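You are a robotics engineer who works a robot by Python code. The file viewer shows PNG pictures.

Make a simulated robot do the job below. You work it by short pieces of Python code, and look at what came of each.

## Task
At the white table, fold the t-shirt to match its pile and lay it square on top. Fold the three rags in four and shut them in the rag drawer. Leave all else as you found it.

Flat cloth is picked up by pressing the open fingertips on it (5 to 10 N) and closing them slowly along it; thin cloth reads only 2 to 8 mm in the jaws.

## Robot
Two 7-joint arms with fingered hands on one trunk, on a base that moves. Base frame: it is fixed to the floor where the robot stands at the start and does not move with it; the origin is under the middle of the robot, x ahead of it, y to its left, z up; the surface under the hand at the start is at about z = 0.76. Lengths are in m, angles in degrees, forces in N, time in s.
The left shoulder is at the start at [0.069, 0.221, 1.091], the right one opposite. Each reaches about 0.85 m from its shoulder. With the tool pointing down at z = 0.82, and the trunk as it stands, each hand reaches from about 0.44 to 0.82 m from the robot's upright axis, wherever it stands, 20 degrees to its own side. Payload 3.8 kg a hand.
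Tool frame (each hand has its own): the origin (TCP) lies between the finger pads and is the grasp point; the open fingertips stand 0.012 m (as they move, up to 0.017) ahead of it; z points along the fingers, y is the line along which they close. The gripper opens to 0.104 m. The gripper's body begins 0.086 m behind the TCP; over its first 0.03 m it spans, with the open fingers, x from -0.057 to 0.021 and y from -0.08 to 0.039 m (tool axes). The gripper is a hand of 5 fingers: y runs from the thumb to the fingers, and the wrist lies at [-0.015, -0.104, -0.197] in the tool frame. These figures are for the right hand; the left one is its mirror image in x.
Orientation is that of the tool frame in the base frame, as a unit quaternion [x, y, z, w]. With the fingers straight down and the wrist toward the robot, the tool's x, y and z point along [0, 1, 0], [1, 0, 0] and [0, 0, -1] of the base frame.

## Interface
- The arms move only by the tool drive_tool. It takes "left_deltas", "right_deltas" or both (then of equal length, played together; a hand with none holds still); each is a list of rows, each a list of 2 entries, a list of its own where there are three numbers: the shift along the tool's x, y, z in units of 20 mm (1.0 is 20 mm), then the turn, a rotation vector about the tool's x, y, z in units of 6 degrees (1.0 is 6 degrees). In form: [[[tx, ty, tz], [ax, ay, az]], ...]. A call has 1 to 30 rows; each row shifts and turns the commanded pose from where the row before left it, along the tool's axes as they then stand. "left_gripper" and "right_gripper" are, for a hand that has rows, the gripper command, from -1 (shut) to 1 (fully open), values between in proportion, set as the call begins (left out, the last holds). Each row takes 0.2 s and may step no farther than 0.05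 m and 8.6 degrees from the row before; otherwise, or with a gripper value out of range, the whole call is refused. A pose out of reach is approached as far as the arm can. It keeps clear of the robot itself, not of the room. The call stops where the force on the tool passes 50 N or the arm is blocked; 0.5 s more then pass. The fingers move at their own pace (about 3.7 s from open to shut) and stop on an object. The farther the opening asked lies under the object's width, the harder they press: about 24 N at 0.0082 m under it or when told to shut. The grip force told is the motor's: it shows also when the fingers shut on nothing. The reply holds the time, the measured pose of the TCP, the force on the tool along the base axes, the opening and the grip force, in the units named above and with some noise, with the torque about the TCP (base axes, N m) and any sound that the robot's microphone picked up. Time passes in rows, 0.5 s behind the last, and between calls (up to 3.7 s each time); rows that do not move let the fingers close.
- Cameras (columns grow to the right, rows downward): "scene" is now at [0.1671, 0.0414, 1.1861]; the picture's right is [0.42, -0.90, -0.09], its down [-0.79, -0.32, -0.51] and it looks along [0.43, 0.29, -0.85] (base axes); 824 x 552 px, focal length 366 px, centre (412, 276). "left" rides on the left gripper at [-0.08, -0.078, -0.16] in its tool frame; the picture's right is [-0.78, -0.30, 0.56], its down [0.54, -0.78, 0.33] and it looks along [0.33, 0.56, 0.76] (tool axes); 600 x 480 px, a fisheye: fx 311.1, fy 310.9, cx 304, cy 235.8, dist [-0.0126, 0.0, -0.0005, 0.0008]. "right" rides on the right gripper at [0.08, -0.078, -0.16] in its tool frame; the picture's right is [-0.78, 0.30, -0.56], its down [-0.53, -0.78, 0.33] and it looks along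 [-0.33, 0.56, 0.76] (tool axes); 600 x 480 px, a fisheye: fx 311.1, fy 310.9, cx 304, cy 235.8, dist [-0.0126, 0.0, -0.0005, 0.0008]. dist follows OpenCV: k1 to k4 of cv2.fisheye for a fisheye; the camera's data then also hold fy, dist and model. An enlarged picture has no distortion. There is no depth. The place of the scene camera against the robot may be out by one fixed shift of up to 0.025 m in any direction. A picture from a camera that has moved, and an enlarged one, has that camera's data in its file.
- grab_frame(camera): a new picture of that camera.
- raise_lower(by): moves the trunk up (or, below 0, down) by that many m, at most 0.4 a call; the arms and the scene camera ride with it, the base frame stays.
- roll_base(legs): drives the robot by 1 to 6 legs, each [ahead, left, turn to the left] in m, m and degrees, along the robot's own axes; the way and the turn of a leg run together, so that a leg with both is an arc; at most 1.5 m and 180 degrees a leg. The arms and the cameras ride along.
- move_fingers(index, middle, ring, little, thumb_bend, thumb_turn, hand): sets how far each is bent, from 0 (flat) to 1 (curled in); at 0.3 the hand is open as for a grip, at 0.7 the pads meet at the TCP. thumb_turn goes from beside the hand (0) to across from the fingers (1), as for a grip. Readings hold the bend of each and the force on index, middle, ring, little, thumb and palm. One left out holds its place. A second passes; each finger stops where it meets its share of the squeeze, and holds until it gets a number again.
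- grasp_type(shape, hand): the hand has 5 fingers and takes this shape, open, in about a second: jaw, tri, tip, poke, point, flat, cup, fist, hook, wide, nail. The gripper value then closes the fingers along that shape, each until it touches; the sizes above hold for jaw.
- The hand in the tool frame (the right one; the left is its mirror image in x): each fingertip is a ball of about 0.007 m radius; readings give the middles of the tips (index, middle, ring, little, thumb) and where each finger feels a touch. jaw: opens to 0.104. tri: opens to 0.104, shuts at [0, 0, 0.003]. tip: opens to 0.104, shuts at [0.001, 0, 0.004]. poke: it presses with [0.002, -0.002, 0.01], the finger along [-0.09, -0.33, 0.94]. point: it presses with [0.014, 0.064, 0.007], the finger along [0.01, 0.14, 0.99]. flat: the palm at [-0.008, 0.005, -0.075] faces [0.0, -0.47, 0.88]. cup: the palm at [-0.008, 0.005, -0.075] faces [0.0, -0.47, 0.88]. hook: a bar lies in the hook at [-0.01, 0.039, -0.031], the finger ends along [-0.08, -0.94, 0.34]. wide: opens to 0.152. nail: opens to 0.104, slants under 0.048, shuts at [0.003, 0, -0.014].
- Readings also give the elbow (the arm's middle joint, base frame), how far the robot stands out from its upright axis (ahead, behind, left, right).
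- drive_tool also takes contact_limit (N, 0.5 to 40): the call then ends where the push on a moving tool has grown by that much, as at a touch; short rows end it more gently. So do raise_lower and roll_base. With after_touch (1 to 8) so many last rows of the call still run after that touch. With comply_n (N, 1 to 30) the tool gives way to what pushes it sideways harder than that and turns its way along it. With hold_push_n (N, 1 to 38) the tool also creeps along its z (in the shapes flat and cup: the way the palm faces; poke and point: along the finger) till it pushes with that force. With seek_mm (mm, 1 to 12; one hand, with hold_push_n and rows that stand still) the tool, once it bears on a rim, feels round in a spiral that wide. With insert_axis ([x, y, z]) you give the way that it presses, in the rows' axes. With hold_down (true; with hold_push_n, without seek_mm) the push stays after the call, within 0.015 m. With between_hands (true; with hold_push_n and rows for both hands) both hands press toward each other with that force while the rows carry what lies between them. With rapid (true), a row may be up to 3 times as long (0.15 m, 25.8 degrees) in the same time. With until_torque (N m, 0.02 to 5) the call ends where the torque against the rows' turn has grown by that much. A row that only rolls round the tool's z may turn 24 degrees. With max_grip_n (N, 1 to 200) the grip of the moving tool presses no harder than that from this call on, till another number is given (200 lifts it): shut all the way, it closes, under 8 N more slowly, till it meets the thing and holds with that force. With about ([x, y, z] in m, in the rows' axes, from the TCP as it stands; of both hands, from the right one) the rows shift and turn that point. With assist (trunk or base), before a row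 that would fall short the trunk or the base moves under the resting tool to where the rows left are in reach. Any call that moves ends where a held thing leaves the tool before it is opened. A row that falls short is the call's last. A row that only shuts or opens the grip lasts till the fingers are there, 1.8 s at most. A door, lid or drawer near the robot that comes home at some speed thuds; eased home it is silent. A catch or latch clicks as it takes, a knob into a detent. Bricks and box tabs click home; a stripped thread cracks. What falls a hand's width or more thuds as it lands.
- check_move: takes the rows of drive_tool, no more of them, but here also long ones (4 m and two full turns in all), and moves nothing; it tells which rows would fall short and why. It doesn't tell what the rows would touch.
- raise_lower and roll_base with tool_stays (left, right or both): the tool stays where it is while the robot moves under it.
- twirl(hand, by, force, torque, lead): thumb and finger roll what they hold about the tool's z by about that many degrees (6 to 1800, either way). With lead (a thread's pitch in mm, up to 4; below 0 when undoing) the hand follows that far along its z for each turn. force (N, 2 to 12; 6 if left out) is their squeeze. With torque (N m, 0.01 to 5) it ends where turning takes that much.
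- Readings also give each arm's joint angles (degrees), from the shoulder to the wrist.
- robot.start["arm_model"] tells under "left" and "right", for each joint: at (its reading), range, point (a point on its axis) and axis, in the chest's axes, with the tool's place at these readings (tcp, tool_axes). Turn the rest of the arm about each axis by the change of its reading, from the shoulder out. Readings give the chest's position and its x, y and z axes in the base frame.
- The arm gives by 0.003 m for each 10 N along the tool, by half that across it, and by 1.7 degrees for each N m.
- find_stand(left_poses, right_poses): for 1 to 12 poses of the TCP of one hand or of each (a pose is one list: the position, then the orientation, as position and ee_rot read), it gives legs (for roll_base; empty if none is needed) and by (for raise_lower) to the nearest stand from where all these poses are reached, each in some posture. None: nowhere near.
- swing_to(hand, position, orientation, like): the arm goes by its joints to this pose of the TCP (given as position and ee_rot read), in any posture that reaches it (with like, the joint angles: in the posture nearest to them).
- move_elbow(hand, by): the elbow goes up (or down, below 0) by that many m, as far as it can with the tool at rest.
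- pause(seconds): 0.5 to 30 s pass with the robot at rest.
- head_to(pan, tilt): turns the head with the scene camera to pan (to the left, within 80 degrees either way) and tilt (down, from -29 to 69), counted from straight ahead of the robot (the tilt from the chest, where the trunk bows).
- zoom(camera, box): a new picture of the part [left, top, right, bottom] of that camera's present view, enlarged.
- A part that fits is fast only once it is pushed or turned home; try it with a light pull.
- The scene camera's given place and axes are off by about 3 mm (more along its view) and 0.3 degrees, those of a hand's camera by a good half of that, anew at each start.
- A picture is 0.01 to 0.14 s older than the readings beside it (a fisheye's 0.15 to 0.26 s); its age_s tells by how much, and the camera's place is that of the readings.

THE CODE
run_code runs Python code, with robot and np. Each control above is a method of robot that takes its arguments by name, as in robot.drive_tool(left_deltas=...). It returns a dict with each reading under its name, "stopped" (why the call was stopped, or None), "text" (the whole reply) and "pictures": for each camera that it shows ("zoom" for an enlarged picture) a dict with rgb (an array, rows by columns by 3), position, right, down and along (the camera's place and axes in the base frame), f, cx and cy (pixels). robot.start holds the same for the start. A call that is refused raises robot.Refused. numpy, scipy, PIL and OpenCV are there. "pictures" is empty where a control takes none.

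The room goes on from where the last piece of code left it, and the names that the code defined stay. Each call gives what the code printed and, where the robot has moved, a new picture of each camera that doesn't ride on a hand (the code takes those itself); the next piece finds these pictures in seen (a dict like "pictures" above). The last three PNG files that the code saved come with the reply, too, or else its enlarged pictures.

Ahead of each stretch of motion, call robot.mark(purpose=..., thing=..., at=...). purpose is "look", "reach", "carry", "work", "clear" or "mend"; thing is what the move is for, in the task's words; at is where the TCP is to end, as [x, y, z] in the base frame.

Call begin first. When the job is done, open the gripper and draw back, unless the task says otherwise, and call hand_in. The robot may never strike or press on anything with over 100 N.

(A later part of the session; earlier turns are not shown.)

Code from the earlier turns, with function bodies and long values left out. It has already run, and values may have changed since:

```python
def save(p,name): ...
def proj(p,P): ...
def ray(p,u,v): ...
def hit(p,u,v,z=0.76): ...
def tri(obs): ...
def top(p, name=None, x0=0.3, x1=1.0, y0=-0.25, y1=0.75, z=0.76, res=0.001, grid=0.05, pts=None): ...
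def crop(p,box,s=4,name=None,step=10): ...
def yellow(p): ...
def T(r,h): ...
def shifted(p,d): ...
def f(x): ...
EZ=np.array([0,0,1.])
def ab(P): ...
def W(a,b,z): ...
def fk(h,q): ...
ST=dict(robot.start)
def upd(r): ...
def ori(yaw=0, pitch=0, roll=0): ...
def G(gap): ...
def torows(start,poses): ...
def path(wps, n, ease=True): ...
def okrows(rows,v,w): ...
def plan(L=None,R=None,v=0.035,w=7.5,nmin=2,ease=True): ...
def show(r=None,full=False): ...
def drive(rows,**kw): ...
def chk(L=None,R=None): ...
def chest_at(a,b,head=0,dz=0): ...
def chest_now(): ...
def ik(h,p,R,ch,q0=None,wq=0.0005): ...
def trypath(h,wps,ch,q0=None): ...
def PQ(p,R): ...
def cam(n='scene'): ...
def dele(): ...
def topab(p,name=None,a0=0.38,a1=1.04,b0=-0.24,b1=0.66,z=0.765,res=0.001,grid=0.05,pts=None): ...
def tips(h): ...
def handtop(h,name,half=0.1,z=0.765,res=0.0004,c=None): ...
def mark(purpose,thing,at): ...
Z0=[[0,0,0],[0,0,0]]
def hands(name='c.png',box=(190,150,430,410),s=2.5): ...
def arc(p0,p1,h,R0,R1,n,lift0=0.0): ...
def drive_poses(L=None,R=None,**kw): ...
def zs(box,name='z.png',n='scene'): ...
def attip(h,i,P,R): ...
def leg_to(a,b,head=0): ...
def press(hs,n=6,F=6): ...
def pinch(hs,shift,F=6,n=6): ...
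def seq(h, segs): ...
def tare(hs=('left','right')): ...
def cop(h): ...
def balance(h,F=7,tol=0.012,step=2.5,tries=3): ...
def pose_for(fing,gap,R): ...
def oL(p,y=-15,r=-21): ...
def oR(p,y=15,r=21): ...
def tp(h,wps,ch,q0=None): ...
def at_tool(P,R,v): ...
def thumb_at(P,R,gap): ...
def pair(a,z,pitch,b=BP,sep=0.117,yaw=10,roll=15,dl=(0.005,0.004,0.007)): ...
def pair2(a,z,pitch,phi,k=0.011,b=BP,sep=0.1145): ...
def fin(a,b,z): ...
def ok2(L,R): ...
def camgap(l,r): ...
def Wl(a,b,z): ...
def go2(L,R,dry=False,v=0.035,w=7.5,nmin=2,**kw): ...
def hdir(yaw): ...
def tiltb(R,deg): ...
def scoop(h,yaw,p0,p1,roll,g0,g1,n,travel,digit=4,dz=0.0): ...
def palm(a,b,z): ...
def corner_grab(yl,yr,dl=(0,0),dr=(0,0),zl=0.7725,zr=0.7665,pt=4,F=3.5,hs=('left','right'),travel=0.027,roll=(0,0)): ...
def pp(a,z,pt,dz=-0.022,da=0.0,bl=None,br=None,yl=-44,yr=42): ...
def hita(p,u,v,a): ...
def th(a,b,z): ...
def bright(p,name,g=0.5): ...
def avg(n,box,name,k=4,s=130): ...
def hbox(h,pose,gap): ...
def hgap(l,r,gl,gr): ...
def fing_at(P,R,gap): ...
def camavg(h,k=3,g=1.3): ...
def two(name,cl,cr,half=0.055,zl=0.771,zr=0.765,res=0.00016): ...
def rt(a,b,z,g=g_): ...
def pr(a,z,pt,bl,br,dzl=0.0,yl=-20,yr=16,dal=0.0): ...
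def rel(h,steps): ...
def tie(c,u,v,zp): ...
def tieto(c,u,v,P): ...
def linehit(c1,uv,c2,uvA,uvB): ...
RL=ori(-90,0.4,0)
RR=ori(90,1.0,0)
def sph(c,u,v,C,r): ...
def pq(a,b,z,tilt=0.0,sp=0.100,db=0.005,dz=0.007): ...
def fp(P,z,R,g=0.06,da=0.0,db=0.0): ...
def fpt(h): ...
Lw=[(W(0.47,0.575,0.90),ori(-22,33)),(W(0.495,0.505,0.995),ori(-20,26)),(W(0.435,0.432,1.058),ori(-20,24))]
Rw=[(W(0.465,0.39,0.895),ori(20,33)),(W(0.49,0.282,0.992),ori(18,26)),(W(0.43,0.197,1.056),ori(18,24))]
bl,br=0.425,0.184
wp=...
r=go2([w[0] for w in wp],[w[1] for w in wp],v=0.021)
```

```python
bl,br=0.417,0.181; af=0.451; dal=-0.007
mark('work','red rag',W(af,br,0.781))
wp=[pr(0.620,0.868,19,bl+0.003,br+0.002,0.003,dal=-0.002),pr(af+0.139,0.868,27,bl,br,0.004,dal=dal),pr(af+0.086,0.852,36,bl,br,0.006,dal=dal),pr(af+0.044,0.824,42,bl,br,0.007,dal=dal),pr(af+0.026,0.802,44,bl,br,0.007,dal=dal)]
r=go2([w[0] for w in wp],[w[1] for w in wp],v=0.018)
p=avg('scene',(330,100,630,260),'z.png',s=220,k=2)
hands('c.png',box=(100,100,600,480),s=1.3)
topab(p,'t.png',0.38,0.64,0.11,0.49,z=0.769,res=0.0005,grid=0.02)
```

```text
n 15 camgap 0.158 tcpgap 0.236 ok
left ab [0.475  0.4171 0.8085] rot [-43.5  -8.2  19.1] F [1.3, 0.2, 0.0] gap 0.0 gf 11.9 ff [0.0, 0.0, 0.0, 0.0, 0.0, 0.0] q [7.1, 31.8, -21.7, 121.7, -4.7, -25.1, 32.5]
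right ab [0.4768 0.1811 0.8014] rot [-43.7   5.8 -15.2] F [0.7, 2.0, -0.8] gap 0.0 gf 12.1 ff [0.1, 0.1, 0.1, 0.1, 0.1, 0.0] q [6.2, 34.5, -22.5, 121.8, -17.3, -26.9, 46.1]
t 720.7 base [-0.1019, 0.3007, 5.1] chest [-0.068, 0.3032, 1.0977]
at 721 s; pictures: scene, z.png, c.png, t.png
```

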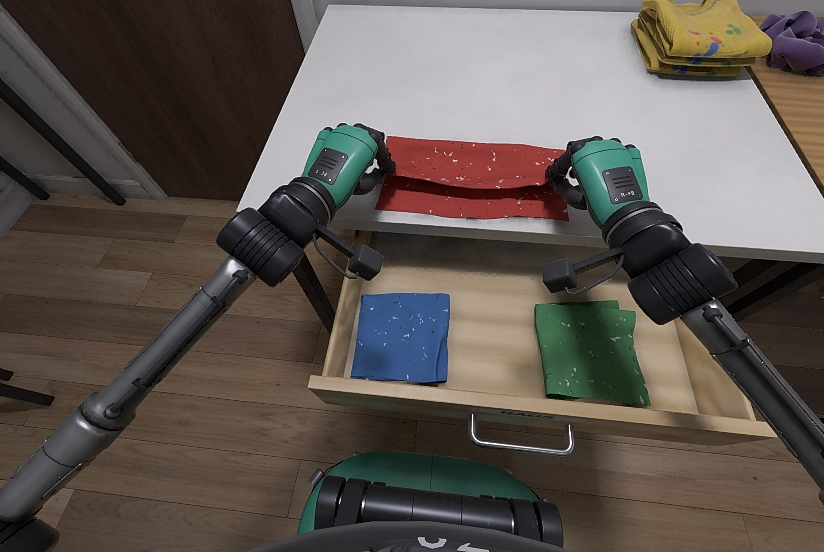

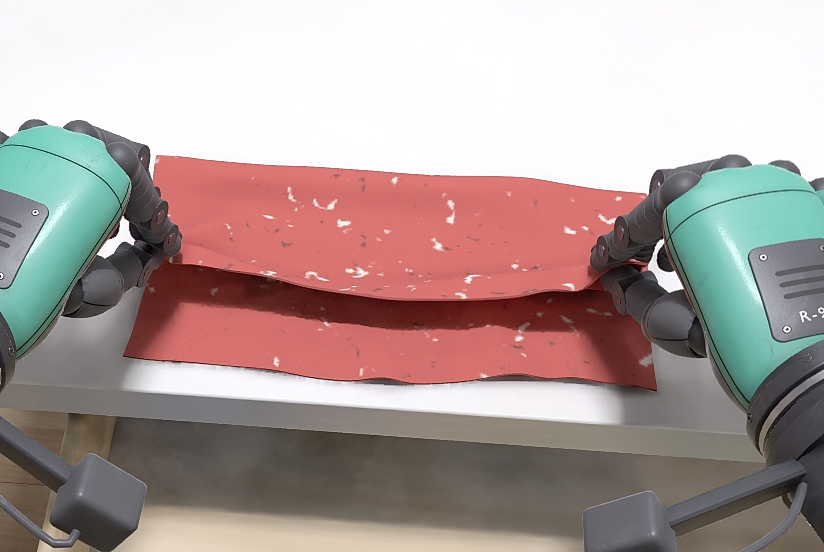

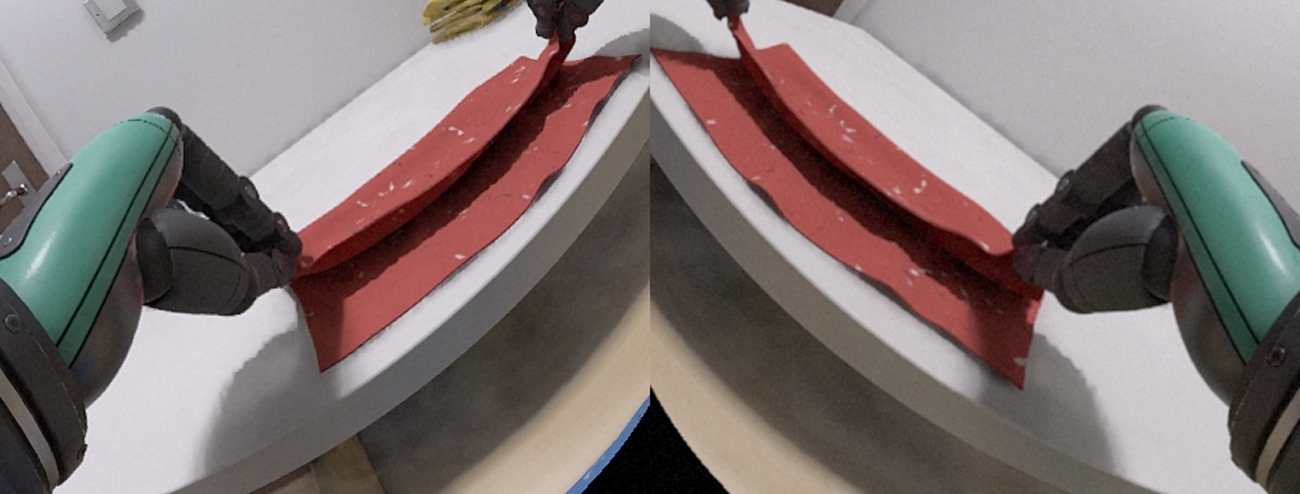

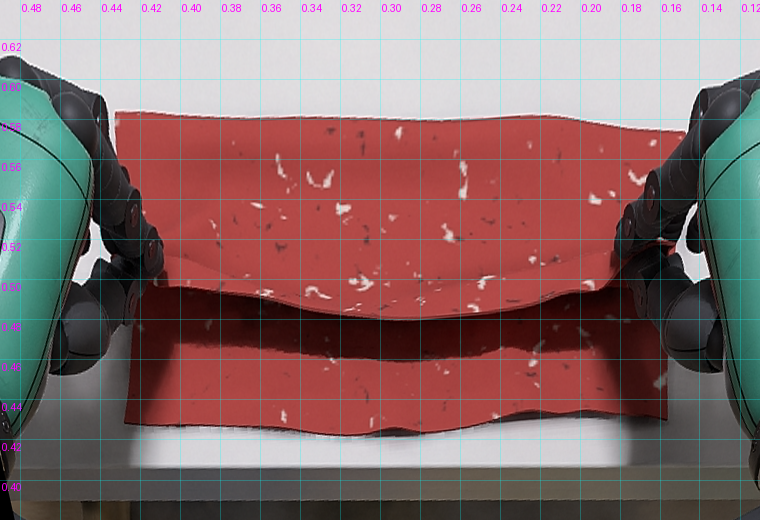

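```python
wp=[pr(0.461,0.789,44,bl,br,0.007,dal=-0.010),pr(0.445,0.781,44,bl,br,0.007,dal=-0.008)]
r=go2([w[0] for w in wp],[w[1] for w in wp],v=0.010)
p=avg('scene',(330,100,630,260),'z.png',s=220,k=2)
hands('c.png',box=(100,100,600,480),s=1.3)
topab(p,'t.png',0.38,0.64,0.11,0.49,z=0.769,res=0.0005,grid=0.02)
```

```text
n 5 camgap 0.187 tcpgap 0.236 ok
left ab [0.4423 0.4171 0.7882] rot [-43.7  -7.2  19. ] F [0.9, -0.3, -0.2] gap 0.0 gf 11.5 ff [0.0, 0.1, 0.0, 0.0, 0.0, 0.1] q [-1.9, 29.2, -19.3, 124.6, -10.5, -21.7, 31.8]
right ab [0.446  0.1805 0.7806] rot [-43.7   6.3 -15. ] F [0.3, 2.1, -0.9] gap 0.0 gf 12.4 ff [0.1, 0.0, 0.0, 0.1, 0.0, 0.0] q [-2.2, 32.6, -20.0, 124.0, -24.0, -23.1, 48.7]
t 722.2 base [-0.1019, 0.3007, 5.1] chest [-0.0678, 0.3034, 1.0974]
at 722 s; pictures: scene, z.png, c.png, t.png
```

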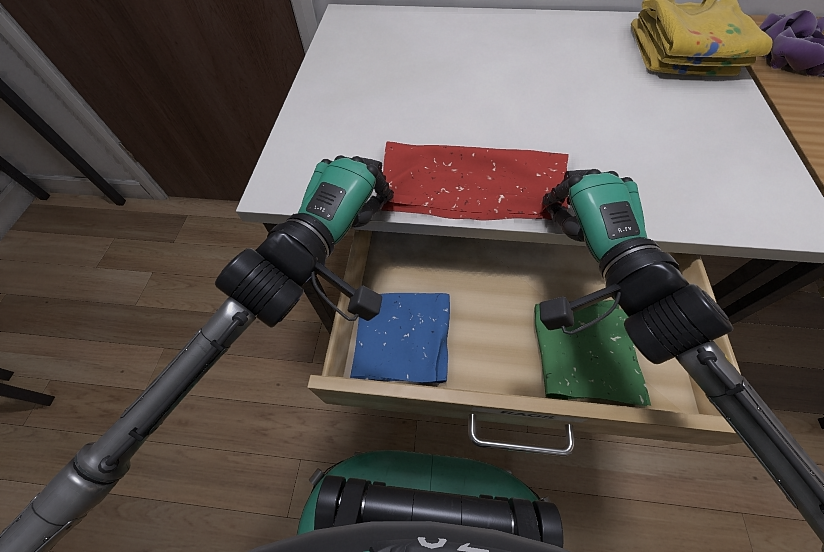

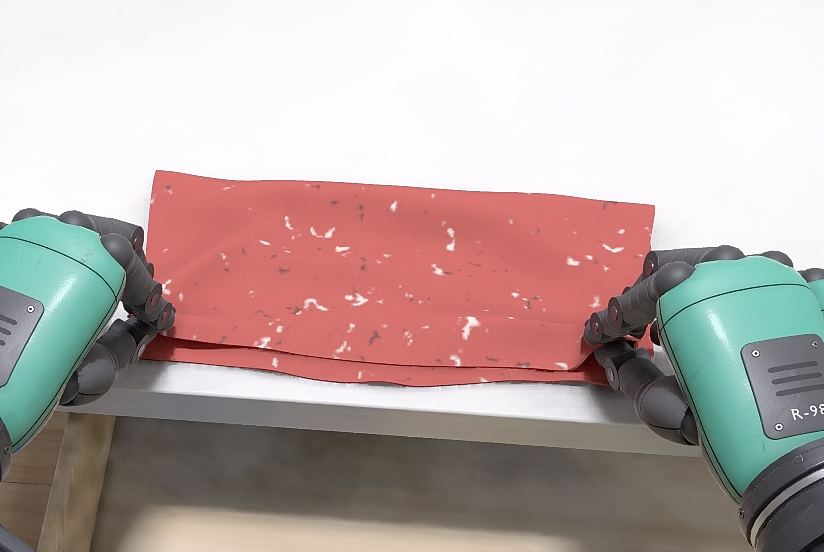

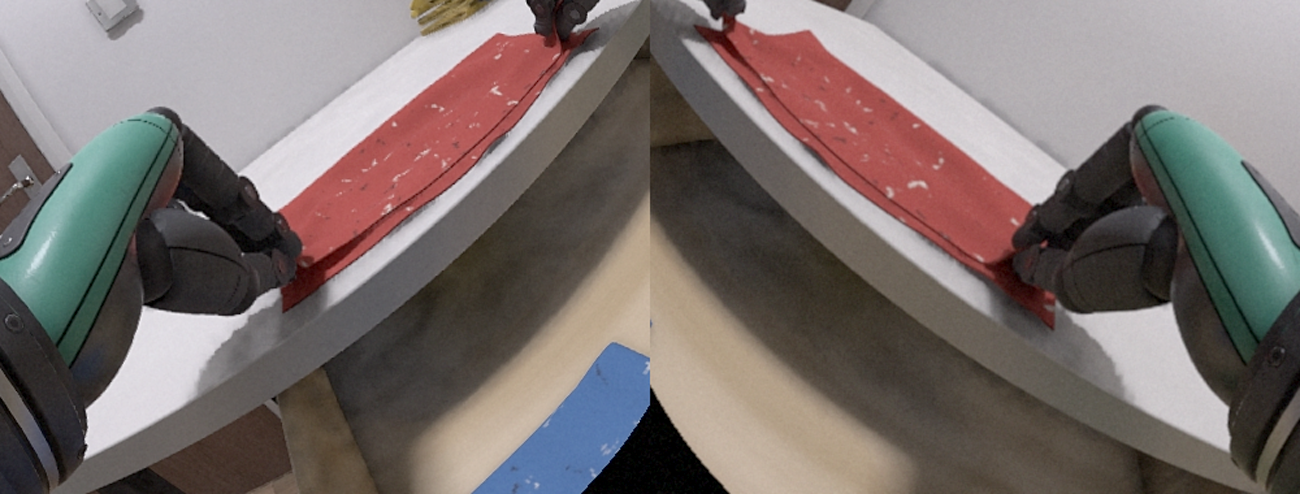

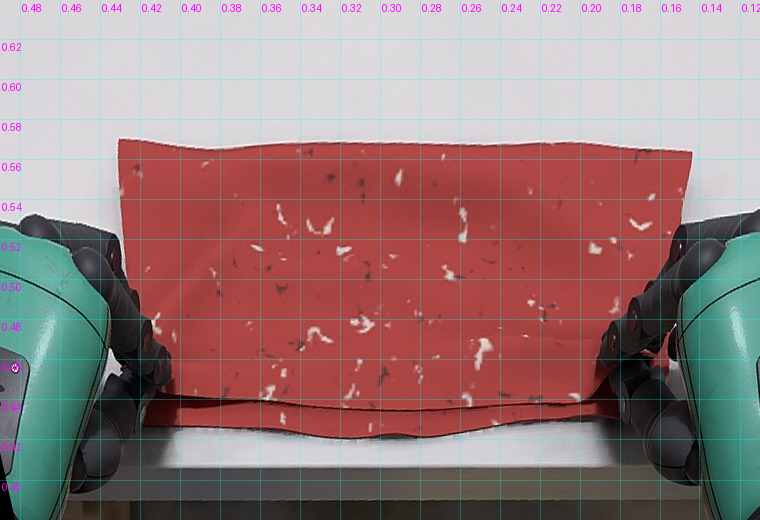

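```python
wp=[pr(0.440,0.781,44,bl,br,0.007,dal=-0.008)]
r=go2([w[0] for w in wp],[w[1] for w in wp],v=0.010)
mark('clear','red rag',W(0.398,0.178,0.817))
sL=[(0,0,0),(0,0,0.001),(0,0,0.003),(0,0,0.005),(0,0,0.007),(-0.003,0,0.008),(-0.010,0,0.008),(-0.020,0.0,0.009),(-0.030,0.0,0.012),(-0.038,0.0,0.022),(-0.042,0.0,0.036)]
r=drive_poses(rel('left',sL),rel('right',sL),left_gripper=G(0.026),right_gripper=G(0.026)); show(r)
p=avg('scene',(330,100,630,260),'z.png',s=220,k=2)
hands('c.png',box=(100,100,600,480),s=1.3)
topab(p,'t.png',0.38,0.64,0.11,0.49,z=0.768,res=0.0005,grid=0.02)
```

```text
n 2 camgap 0.187 tcpgap 0.236 ok
left ab [0.4365 0.417  0.7881] rot [-43.4  -7.9  18.7] F [1.0, 0.1, 0.0] gap 0.0 gf 11.5 ff [0.0, 0.0, 0.1, 0.0, 0.1, 0.0] q [-3.0, 29.4, -18.9, 125.5, -10.2, -21.7, 32.1]
right ab [0.4397 0.1816 0.7814] rot [-43.7   6.3 -15. ] F [0.1, 2.2, -1.0] gap 0.0 gf 12.3 ff [0.1, 0.1, 0.0, 0.1, 0.0, 0.0] q [-3.7, 32.5, -19.6, 125.0, -24.5, -23.2, 48.6]
t 723.0 base [-0.1019, 0.3007, 5.1] chest [-0.068, 0.3035, 1.0974]
left ab [0.3942 0.4166 0.824 ] rot [-43.3  -7.8  18.8] F [1.0, 0.4, -0.2] gap 0.0274 gf 0.0 ff [0.1, 0.1, 0.0, 0.0, 0.1, 0.0] q [-11.1, 31.4, -15.9, 137.3, -10.7, -26.4, 31.7]
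right ab [0.3973 0.1814 0.8163] rot [-43.7   6.3 -15. ] F [0.2, 2.1, -0.9] gap 0.0258 gf 0.0 ff [0.0, 0.0, 0.0, 0.0, 0.0, 0.0] q [-12.0, 35.4, -16.4, 136.8, -24.1, -27.7, 47.6]
t 726.3 base [-0.1019, 0.3007, 5.1] chest [-0.068, 0.3034, 1.0974]
at 726 s; pictures: scene, z.png, c.png, t.png
```

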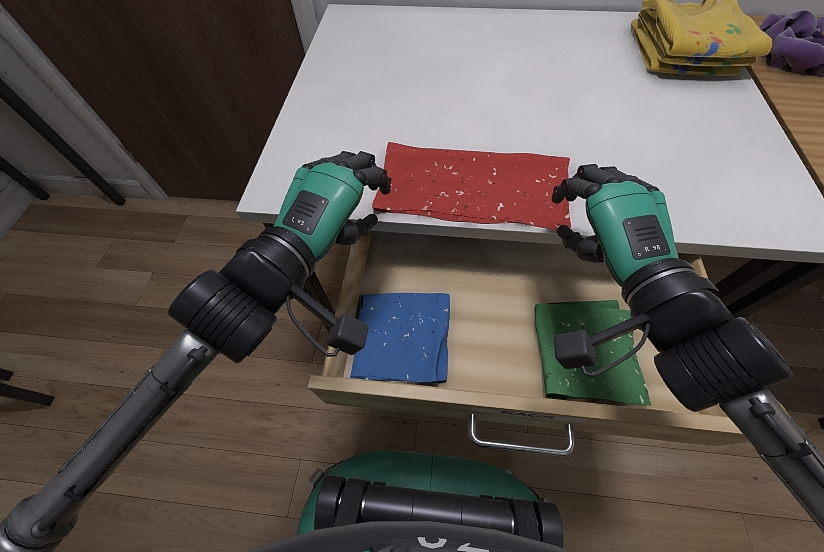

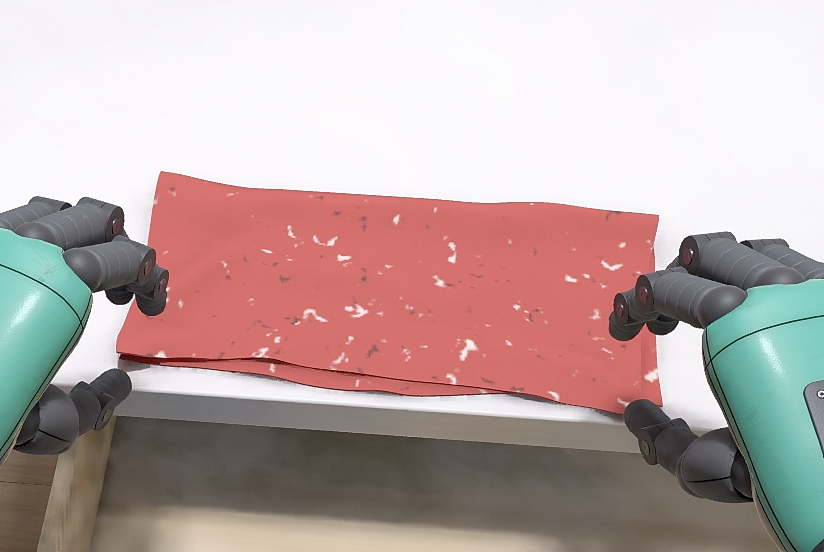

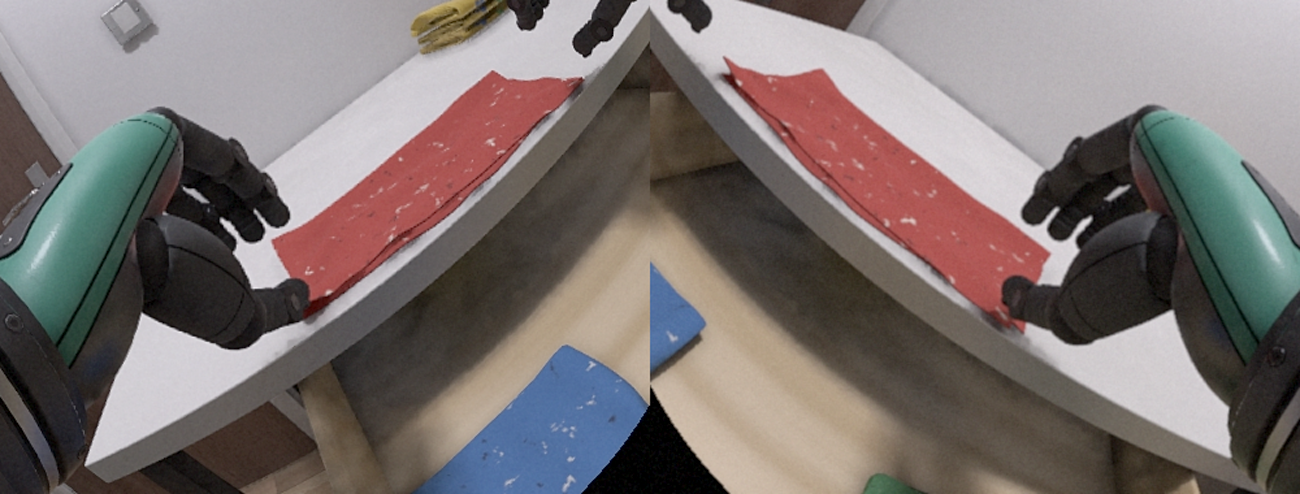

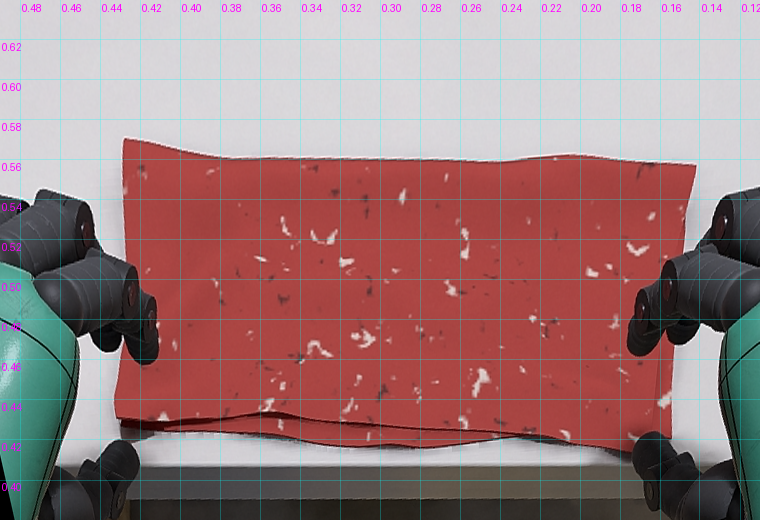

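```python
mark('reach','red rag',W(0.443,0.29,0.775))
Lw=[(W(0.44,0.405,0.835),ori(-28,24)),(W(0.505,0.35,0.835),ori(-60,7)),(W(0.541,0.296,0.812),RL),(W(0.542,0.288,0.789),RL)]
Rw=[(W(0.415,0.185,0.83),ori(26,24)),(W(0.432,0.235,0.828),ori(60,7)),(W(0.442,0.283,0.805),RR),(W(0.443,0.290,0.782),RR)]
r=go2(Lw,Rw,left_gripper=G(0.06),right_gripper=G(0.06))
if r is not None:
    Lp=cam('left');Rp=cam('right')
    tl=[ab(q) for q in tips('left')]; tr=[ab(q) for q in tips('right')]
    topab(Lp,'t1.png',0.39,0.61,0.11,0.48,z=0.772,res=0.0005,grid=0.02,pts=tl)
    topab(Rp,'t2.png',0.39,0.61,0.11,0.48,z=0.764,res=0.0005,grid=0.02,pts=tr)
```

```text
n 17 camgap 0.187 tcpgap 0.099 ok
left ab [0.5423 0.2875 0.7894] rot [-0.2 -0.4 90. ] F [0.8, -0.3, 0.1] gap 0.0597 gf 0.1 ff [0.0, 0.0, 0.0, 0.1, 0.0, 0.1] q [74.5, 7.2, -50.7, 50.9, 78.9, -77.1, -60.7]
right ab [0.4429 0.2902 0.7821] rot [ -0.6   0.5 -90.2] F [0.2, 0.4, -0.1] gap 0.0585 gf 0.2 ff [0.0, 0.0, 0.0, 0.0, 0.0, 0.0] q [62.0, 29.2, -53.8, 89.8, 81.2, -74.0, -45.3]
t 730.2 base [-0.1019, 0.3007, 5.1] chest [-0.0675, 0.3033, 1.0971]
at 730 s; pictures: scene, t1.png, t2.png
```

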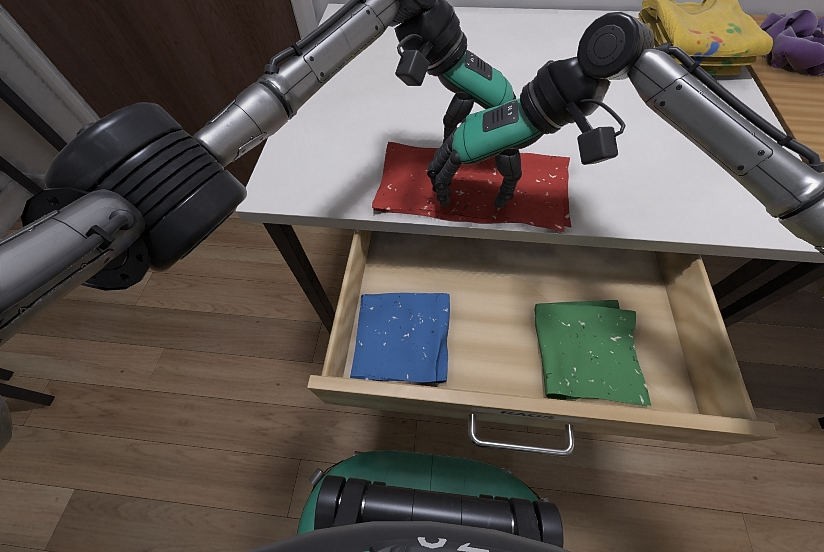

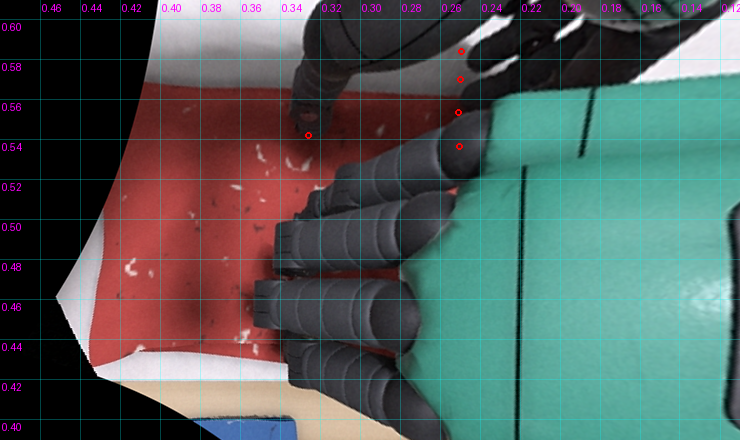

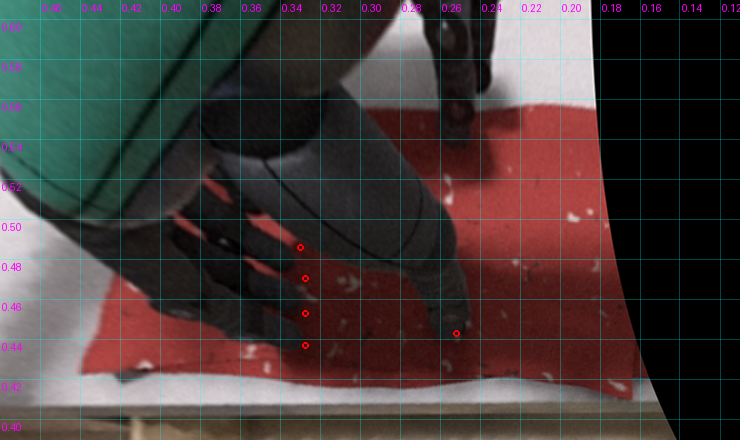

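```python
r=drive_poses([(W(0.5445,0.2875,0.7845),RL)],[(W(0.444,0.291,0.7775),RR)])
r=press(['left','right'],n=6,F=7); show(r)
mark('work','red rag',W(0.444,0.291,0.825))
r=drive({'left_deltas':[Z0]*13,'right_deltas':[Z0]*13},left_gripper=-1,right_gripper=-1,hold_push_n=7,max_grip_n=14); show(r)
z=avg('scene',(420,170,530,244),'z1.png',s=150,k=1)
pl,Rl_=T(ST,'left'); pr_,Rr_=T(ST,'right')
r=go2([(pl+EZ*0.055,Rl_)],[(pr_+EZ*0.055,Rr_)],v=0.014)
p=avg('scene',(370,110,590,257),'z.png',s=200,k=1)
hands('c.png',box=(100,100,600,480),s=1.3)
```

```text
left ab [0.5443 0.2874 0.7777] rot [-0.5  0.1 90.2] F [0.4, 1.1, 7.1] gap 0.0597 gf 0.2 ff [0.0, 0.0, 0.0, 0.1, 0.1, 0.0] q [74.1, 6.2, -50.7, 48.4, 78.5, -76.0, -62.9]
right ab [0.4444 0.2916 0.7717] rot [ -1.    0.4 -90. ] F [0.4, 0.0, 6.3] gap 0.0585 gf 0.0 ff [0.0, 0.1, 0.0, 0.1, 0.0, 0.1] q [61.1, 28.7, -54.1, 88.5, 80.6, -72.8, -46.6]
t 732.6 base [-0.1019, 0.3007, 5.1] chest [-0.069, 0.3033, 1.0971]
left ab [0.5436 0.2867 0.7787] rot [-0.7 -0.2 90.2] F [-1.1, -0.1, 6.9] gap 0.0 gf 14.5 ff [0.0, 0.0, 0.1, 0.0, 0.1, 0.0] q [74.0, 6.3, -50.5, 48.7, 78.6, -76.1, -62.9]
right ab [0.4437 0.2918 0.7725] rot [ -1.3   0.7 -90.2] F [0.4, 1.1, 6.6] gap 0.0 gf 13.5 ff [0.0, 0.0, 0.0, 0.0, 0.1, 0.1] q [61.0, 28.8, -53.9, 88.7, 80.8, -72.7, -46.6]
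t 737.9 base [-0.1019, 0.3007, 5.1] chest [-0.0693, 0.3032, 1.0971]
n 5 camgap 0.186 tcpgap 0.100 ok
left ab [0.5447 0.2878 0.8291] rot [-0.4 -0.1 90.1] F [-1.0, -0.3, 0.0] gap 0.0 gf 13.9 ff [0.1, 0.1, 0.0, 0.1, 0.0, 0.0] q [77.1, 7.5, -49.0, 53.1, 78.8, -80.6, -58.0]
right ab [0.445  0.2912 0.8228] rot [ -1.1   0.7 -90. ] F [1.5, 0.7, -0.4] gap 0.0 gf 13.6 ff [0.0, 0.0, 0.0, 0.1, 0.0, 0.0] q [64.9, 29.1, -51.7, 91.7, 82.6, -77.5, -42.3]
t 740.0 base [-0.1019, 0.3007, 5.1] chest [-0.0677, 0.3033, 1.0972]
at 740 s; pictures: scene, z1.png, z.png, c.png
```

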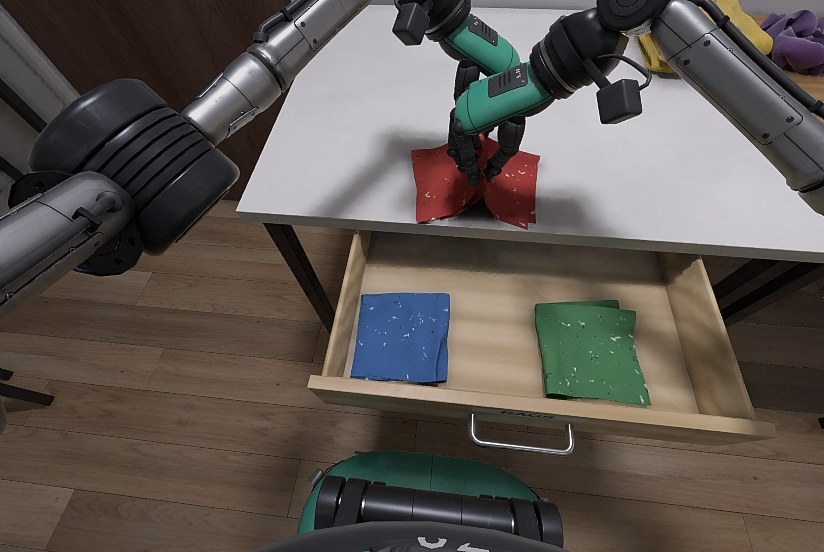

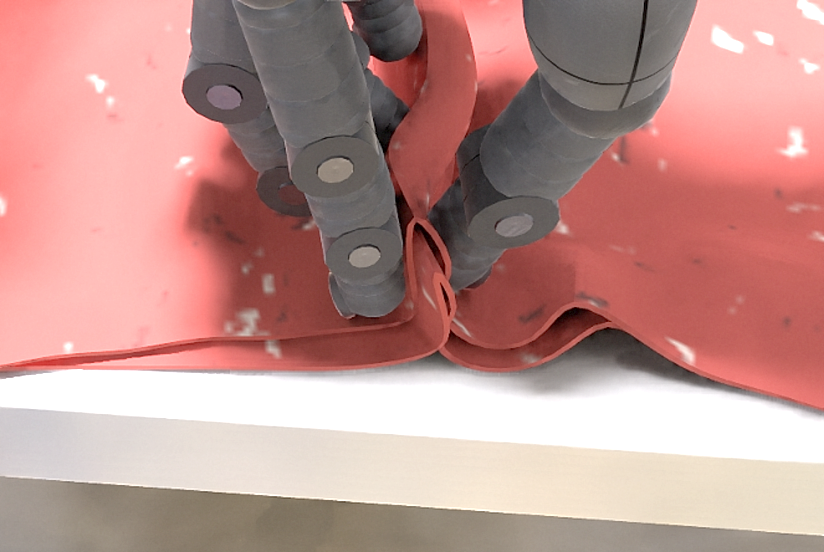

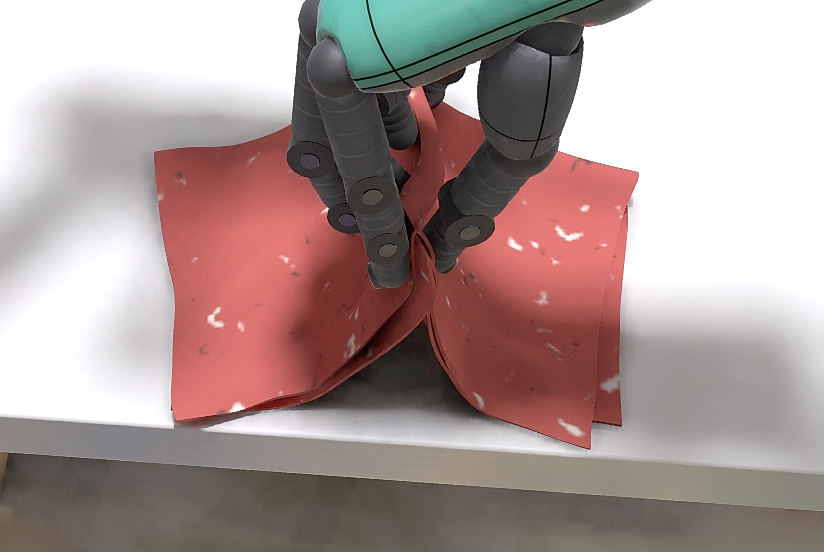

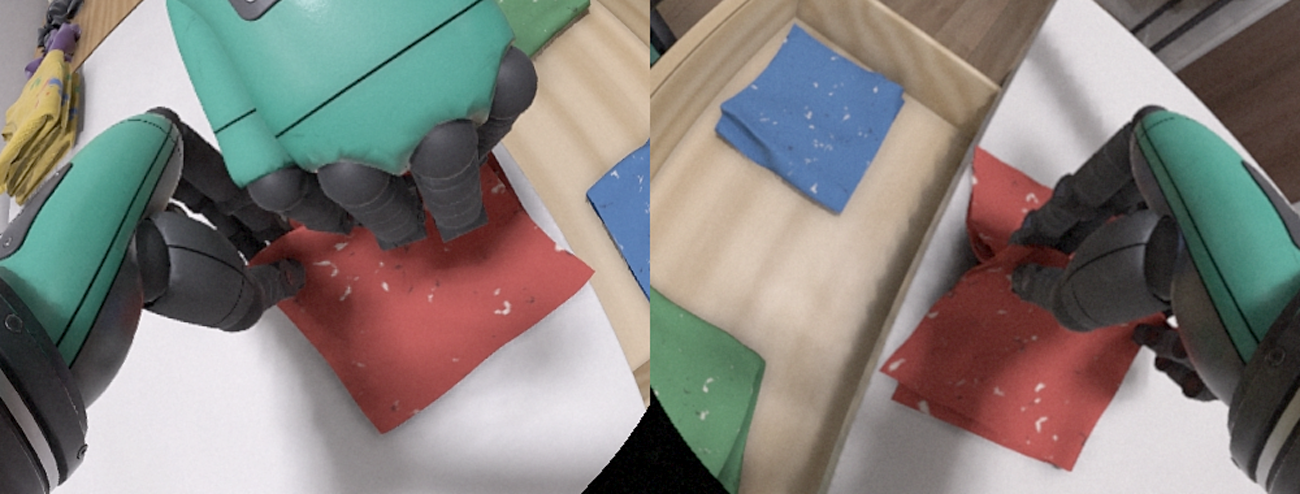

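```python
sc=cam('scene')
print('blue',[np.round(ab(hit(sc,u,v,0.655)),3)[:2] for u,v in [(361,294),(450,294),(447,382),(352,378)]])
print('green',[np.round(ab(hit(sc,u,v,0.655)),3)[:2] for u,v in [(535,304),(635,311),(650,405),(545,398)]])
mark('carry','red rag',W(0.246,0.24,0.80))
wp=[pq(0.438,0.29,0.893,db=0.0),pq(0.375,0.28,0.903,db=0.0),pq(0.29,0.265,0.882,db=0.001),pq(0.25,0.255,0.84,db=0.002),pq(0.246,0.252,0.812,db=0.002)]
r=go2([w[0] for w in wp],[w[1] for w in wp],v=0.022)
if r is not None:
    ps=avg('scene',(420,270,570,390),'z.png',s=170,k=1)
    zr=avg('right',(170,250,400,430),'z2.png',s=130,k=2)
    zl=avg('left',(270,190,510,400),'z1.png',s=130,k=2)
```

```text
blue [array([0.348, 0.45 ]), array([0.361, 0.309]), array([0.223, 0.305]), array([0.215, 0.439])]
green [array([0.356, 0.177]), array([0.359, 0.027]), array([0.22 , 0.034]), array([0.215, 0.172])]
n 22 camgap 0.185 tcpgap 0.100 ok
left ab [0.3455 0.2545 0.8184] rot [-0.1 -0.1 90.1] F [-0.2, 0.0, -0.3] gap 0.0 gf 14.3 ff [0.1, 0.0, 0.0, 0.0, 0.0, 0.1] q [57.2, 24.3, -54.2, 109.4, 69.2, -78.6, -24.2]
right ab [0.2454 0.2522 0.8112] rot [ -0.    0.2 -90.2] F [0.7, 0.7, -0.2] gap 0.0 gf 14.3 ff [0.0, 0.0, 0.1, 0.0, 0.0, 0.0] q [44.8, 55.6, -49.3, 137.7, 76.7, -69.2, -23.2]
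t 745.4 base [-0.1019, 0.3007, 5.1] chest [-0.0678, 0.3033, 1.0973]
at 746 s; pictures: scene, z.png, z2.png, z1.png
```

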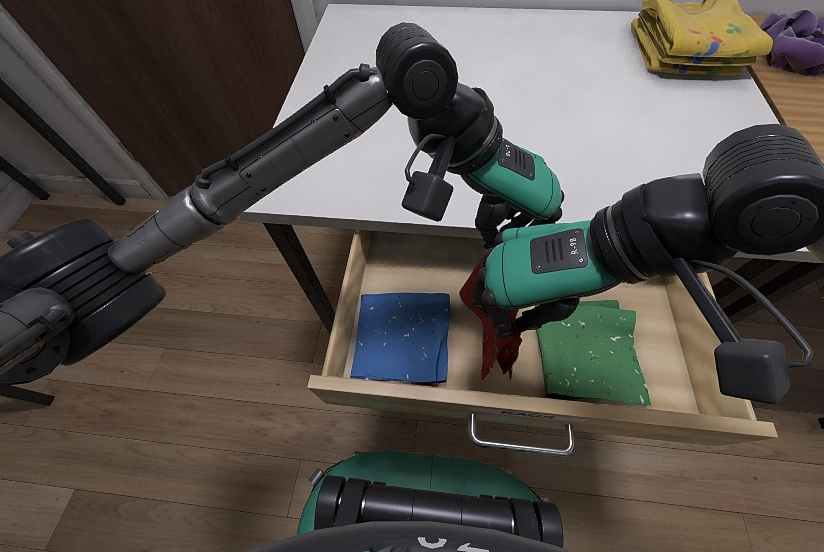

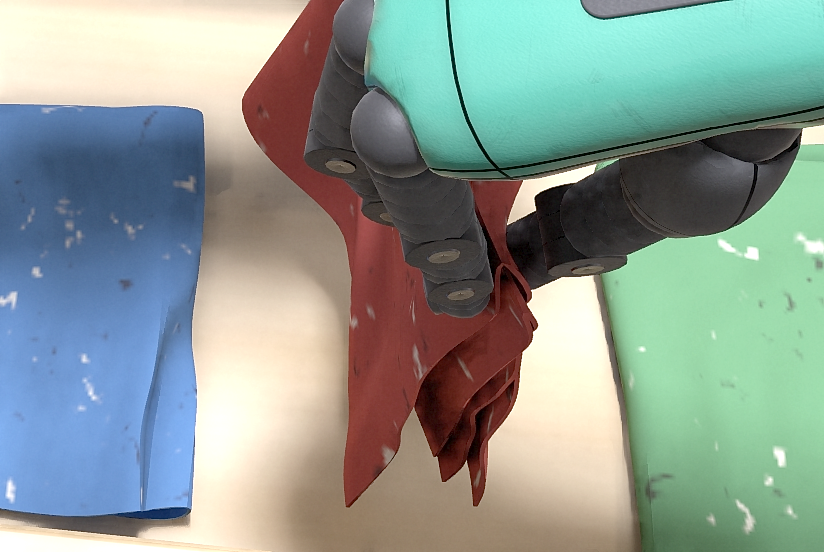

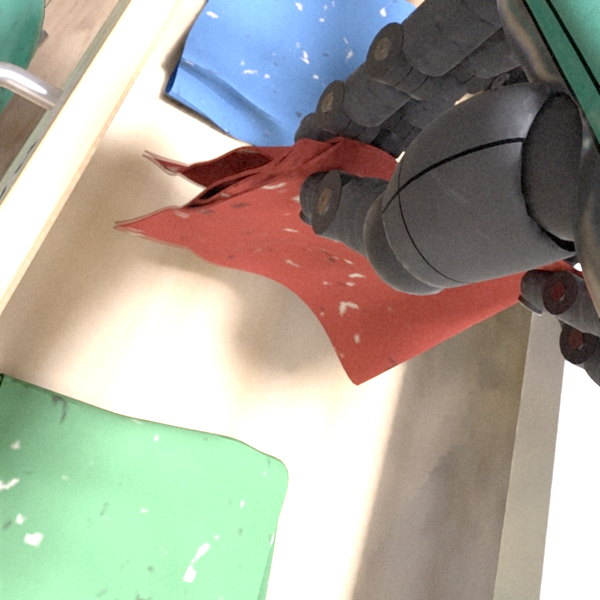

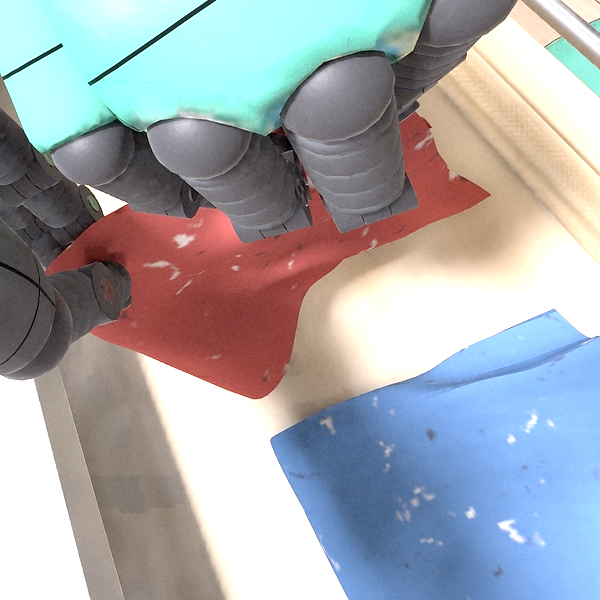

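```python
C=T(ST,'left')[0]-EZ*0.004
print('far left',np.round(ab(sph(zl,262,399,C,0.108)),3),'far right',np.round(ab(sph(zr,357,384,C-W(0.003,0.002,0.007),0.110)),3))
for k,o in {'nearL':[(ps,347,507),(zr,144,152)],'nearR':[(ps,476,507),(zr,114,227)]}.items():
    X,res=tri(o); print(k,np.round(ab(X),3),res)
for wpts in ([pq(0.246,0.278,0.79,-14,db=0.002),pq(0.247,0.272,0.762,-26,db=0.002),pq(0.247,0.238,0.742,-30,db=0.002),pq(0.245,0.208,0.705,-30,db=0.002),pq(0.244,0.196,0.678,-28,db=0.002),pq(0.244,0.15,0.70,-28,db=0.002)],):
    go2([w[0] for w in wpts],[w[1] for w in wpts],dry=True,v=0.016)
```

```text
far left [0.343 0.303 0.718] far right [0.344 0.213 0.705]
nearL [0.219 0.263 0.69 ] [0.0015 0.0015]
nearR [0.221 0.229 0.699] [0.0011 0.0011]
n 26 camgap 0.188 tcpgap 0.100 ok
at 746 s; pictures: scene
```

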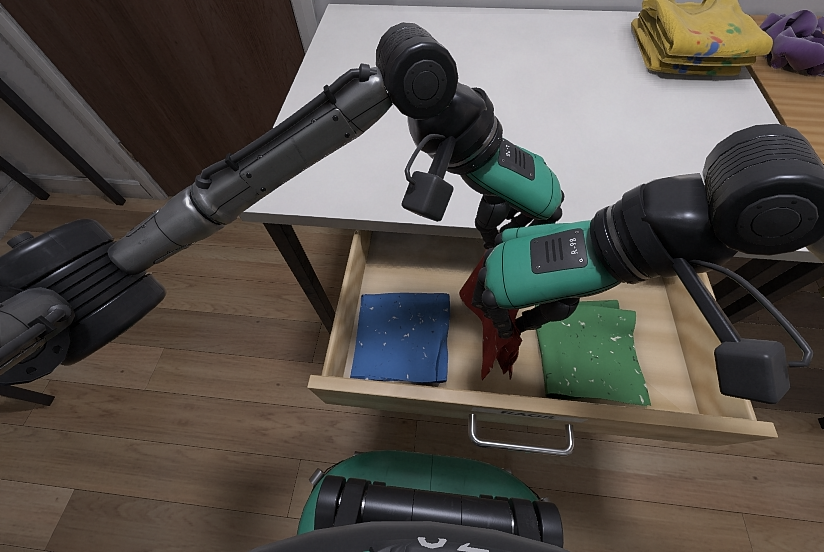

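```python
mark('carry','red rag',W(0.244,0.196,0.676))
wp=[pq(0.248,0.288,0.796,-18,db=0.002),pq(0.249,0.292,0.766,-29,db=0.002),pq(0.249,0.266,0.751,-31,db=0.002),pq(0.248,0.234,0.738,-31,db=0.002)]
r=go2([w[0] for w in wp],[w[1] for w in wp],v=0.016)
if r is not None:
    ps=avg('scene',(400,260,580,400),'z.png',s=170,k=1)
    zr=avg('right',(180,230,400,420),'z2.png',s=120,k=2)
    zl=avg('left',(270,190,510,400),'z1.png',s=130,k=2)
```

```text
n 17 camgap 0.188 tcpgap 0.100 ok
left ab [0.3483 0.2359 0.7457] rot [24.4 24.2 87.6] F [0.7, -0.3, -0.7] gap 0.0 gf 13.9 ff [0.0, 0.0, 0.0, 0.0, 0.1, 0.0] q [68.0, 5.3, -72.9, 86.7, 56.8, -93.5, -16.7]
right ab [0.2483 0.2333 0.7383] rot [-24.2  24.1 -87.7] F [1.5, 1.2, 0.1] gap 0.0 gf 14.3 ff [0.0, 0.1, 0.0, 0.0, 0.0, 0.0] q [12.6, 63.4, -36.3, 121.3, 118.7, -43.7, -84.7]
t 750.1 base [-0.1019, 0.3007, 5.1] chest [-0.0681, 0.3029, 1.0976]
at 750 s; pictures: scene, z.png, z2.png, z1.png
```

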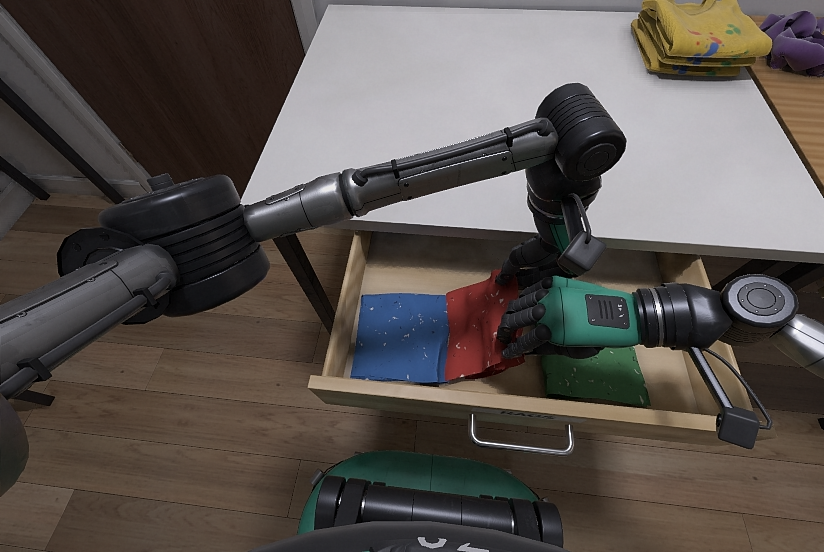

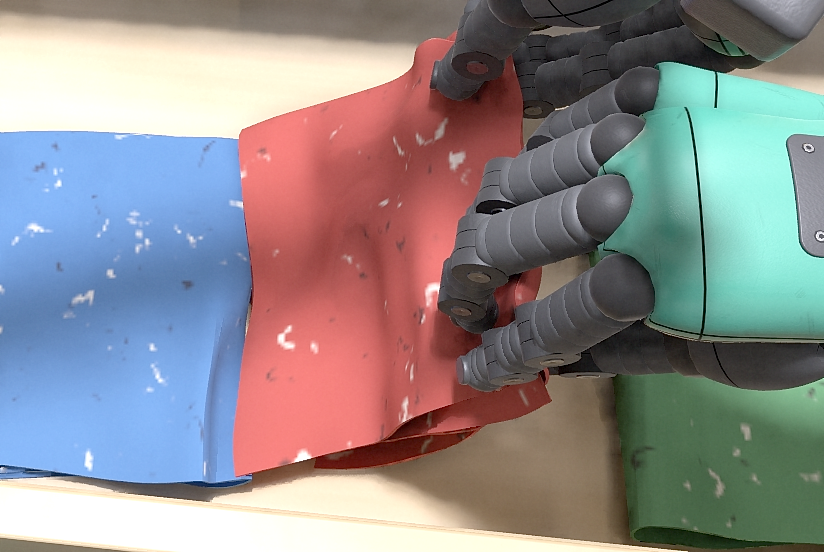

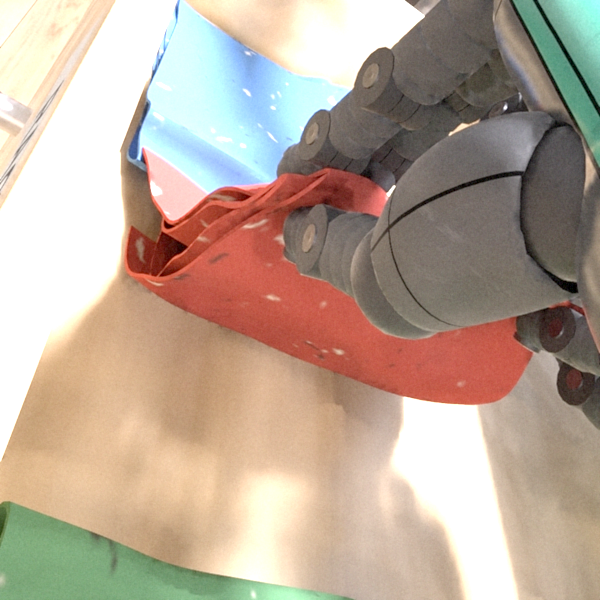

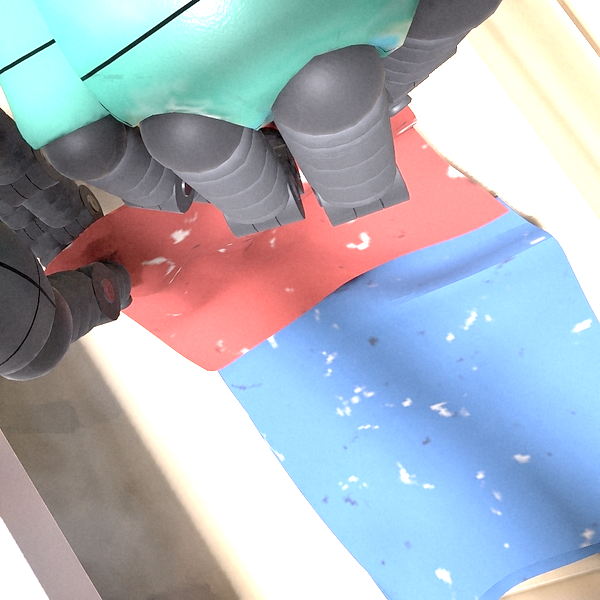

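```python
wp=[pq(0.246,0.212,0.708,-30,db=0.002),pq(0.244,0.198,0.686,-28,db=0.002),pq(0.244,0.194,0.679,-27,db=0.002)]
r=go2([w[0] for w in wp],[w[1] for w in wp],v=0.014,contact_limit=5)
if r is not None:
    ps=avg('scene',(400,260,580,400),'z.png',s=170,k=1)
    hands('c.png',box=(100,100,600,480),s=1.3)
```

```text
n 7 camgap 0.190 tcpgap 0.100 ok
left ab [0.3438 0.1957 0.6862] rot [21.2 21.3 88.1] F [0.8, -0.6, -0.2] gap 0.0 gf 13.9 ff [0.1, 0.0, 0.0, 0.0, 0.0, 0.0] q [63.5, 0.2, -75.9, 77.3, 52.6, -83.4, -19.1]
right ab [0.2436 0.1941 0.6796] rot [-21.2  21.2 -87.8] F [1.1, 0.7, 0.5] gap 0.0 gf 14.2 ff [0.0, 0.0, 0.1, 0.0, 0.0, 0.1] q [7.9, 62.8, -35.5, 113.5, 119.4, -46.1, -93.5]
t 753.7 base [-0.1019, 0.3007, 5.1] chest [-0.068, 0.3029, 1.0975]
at 754 s; pictures: scene, z.png, c.png
```

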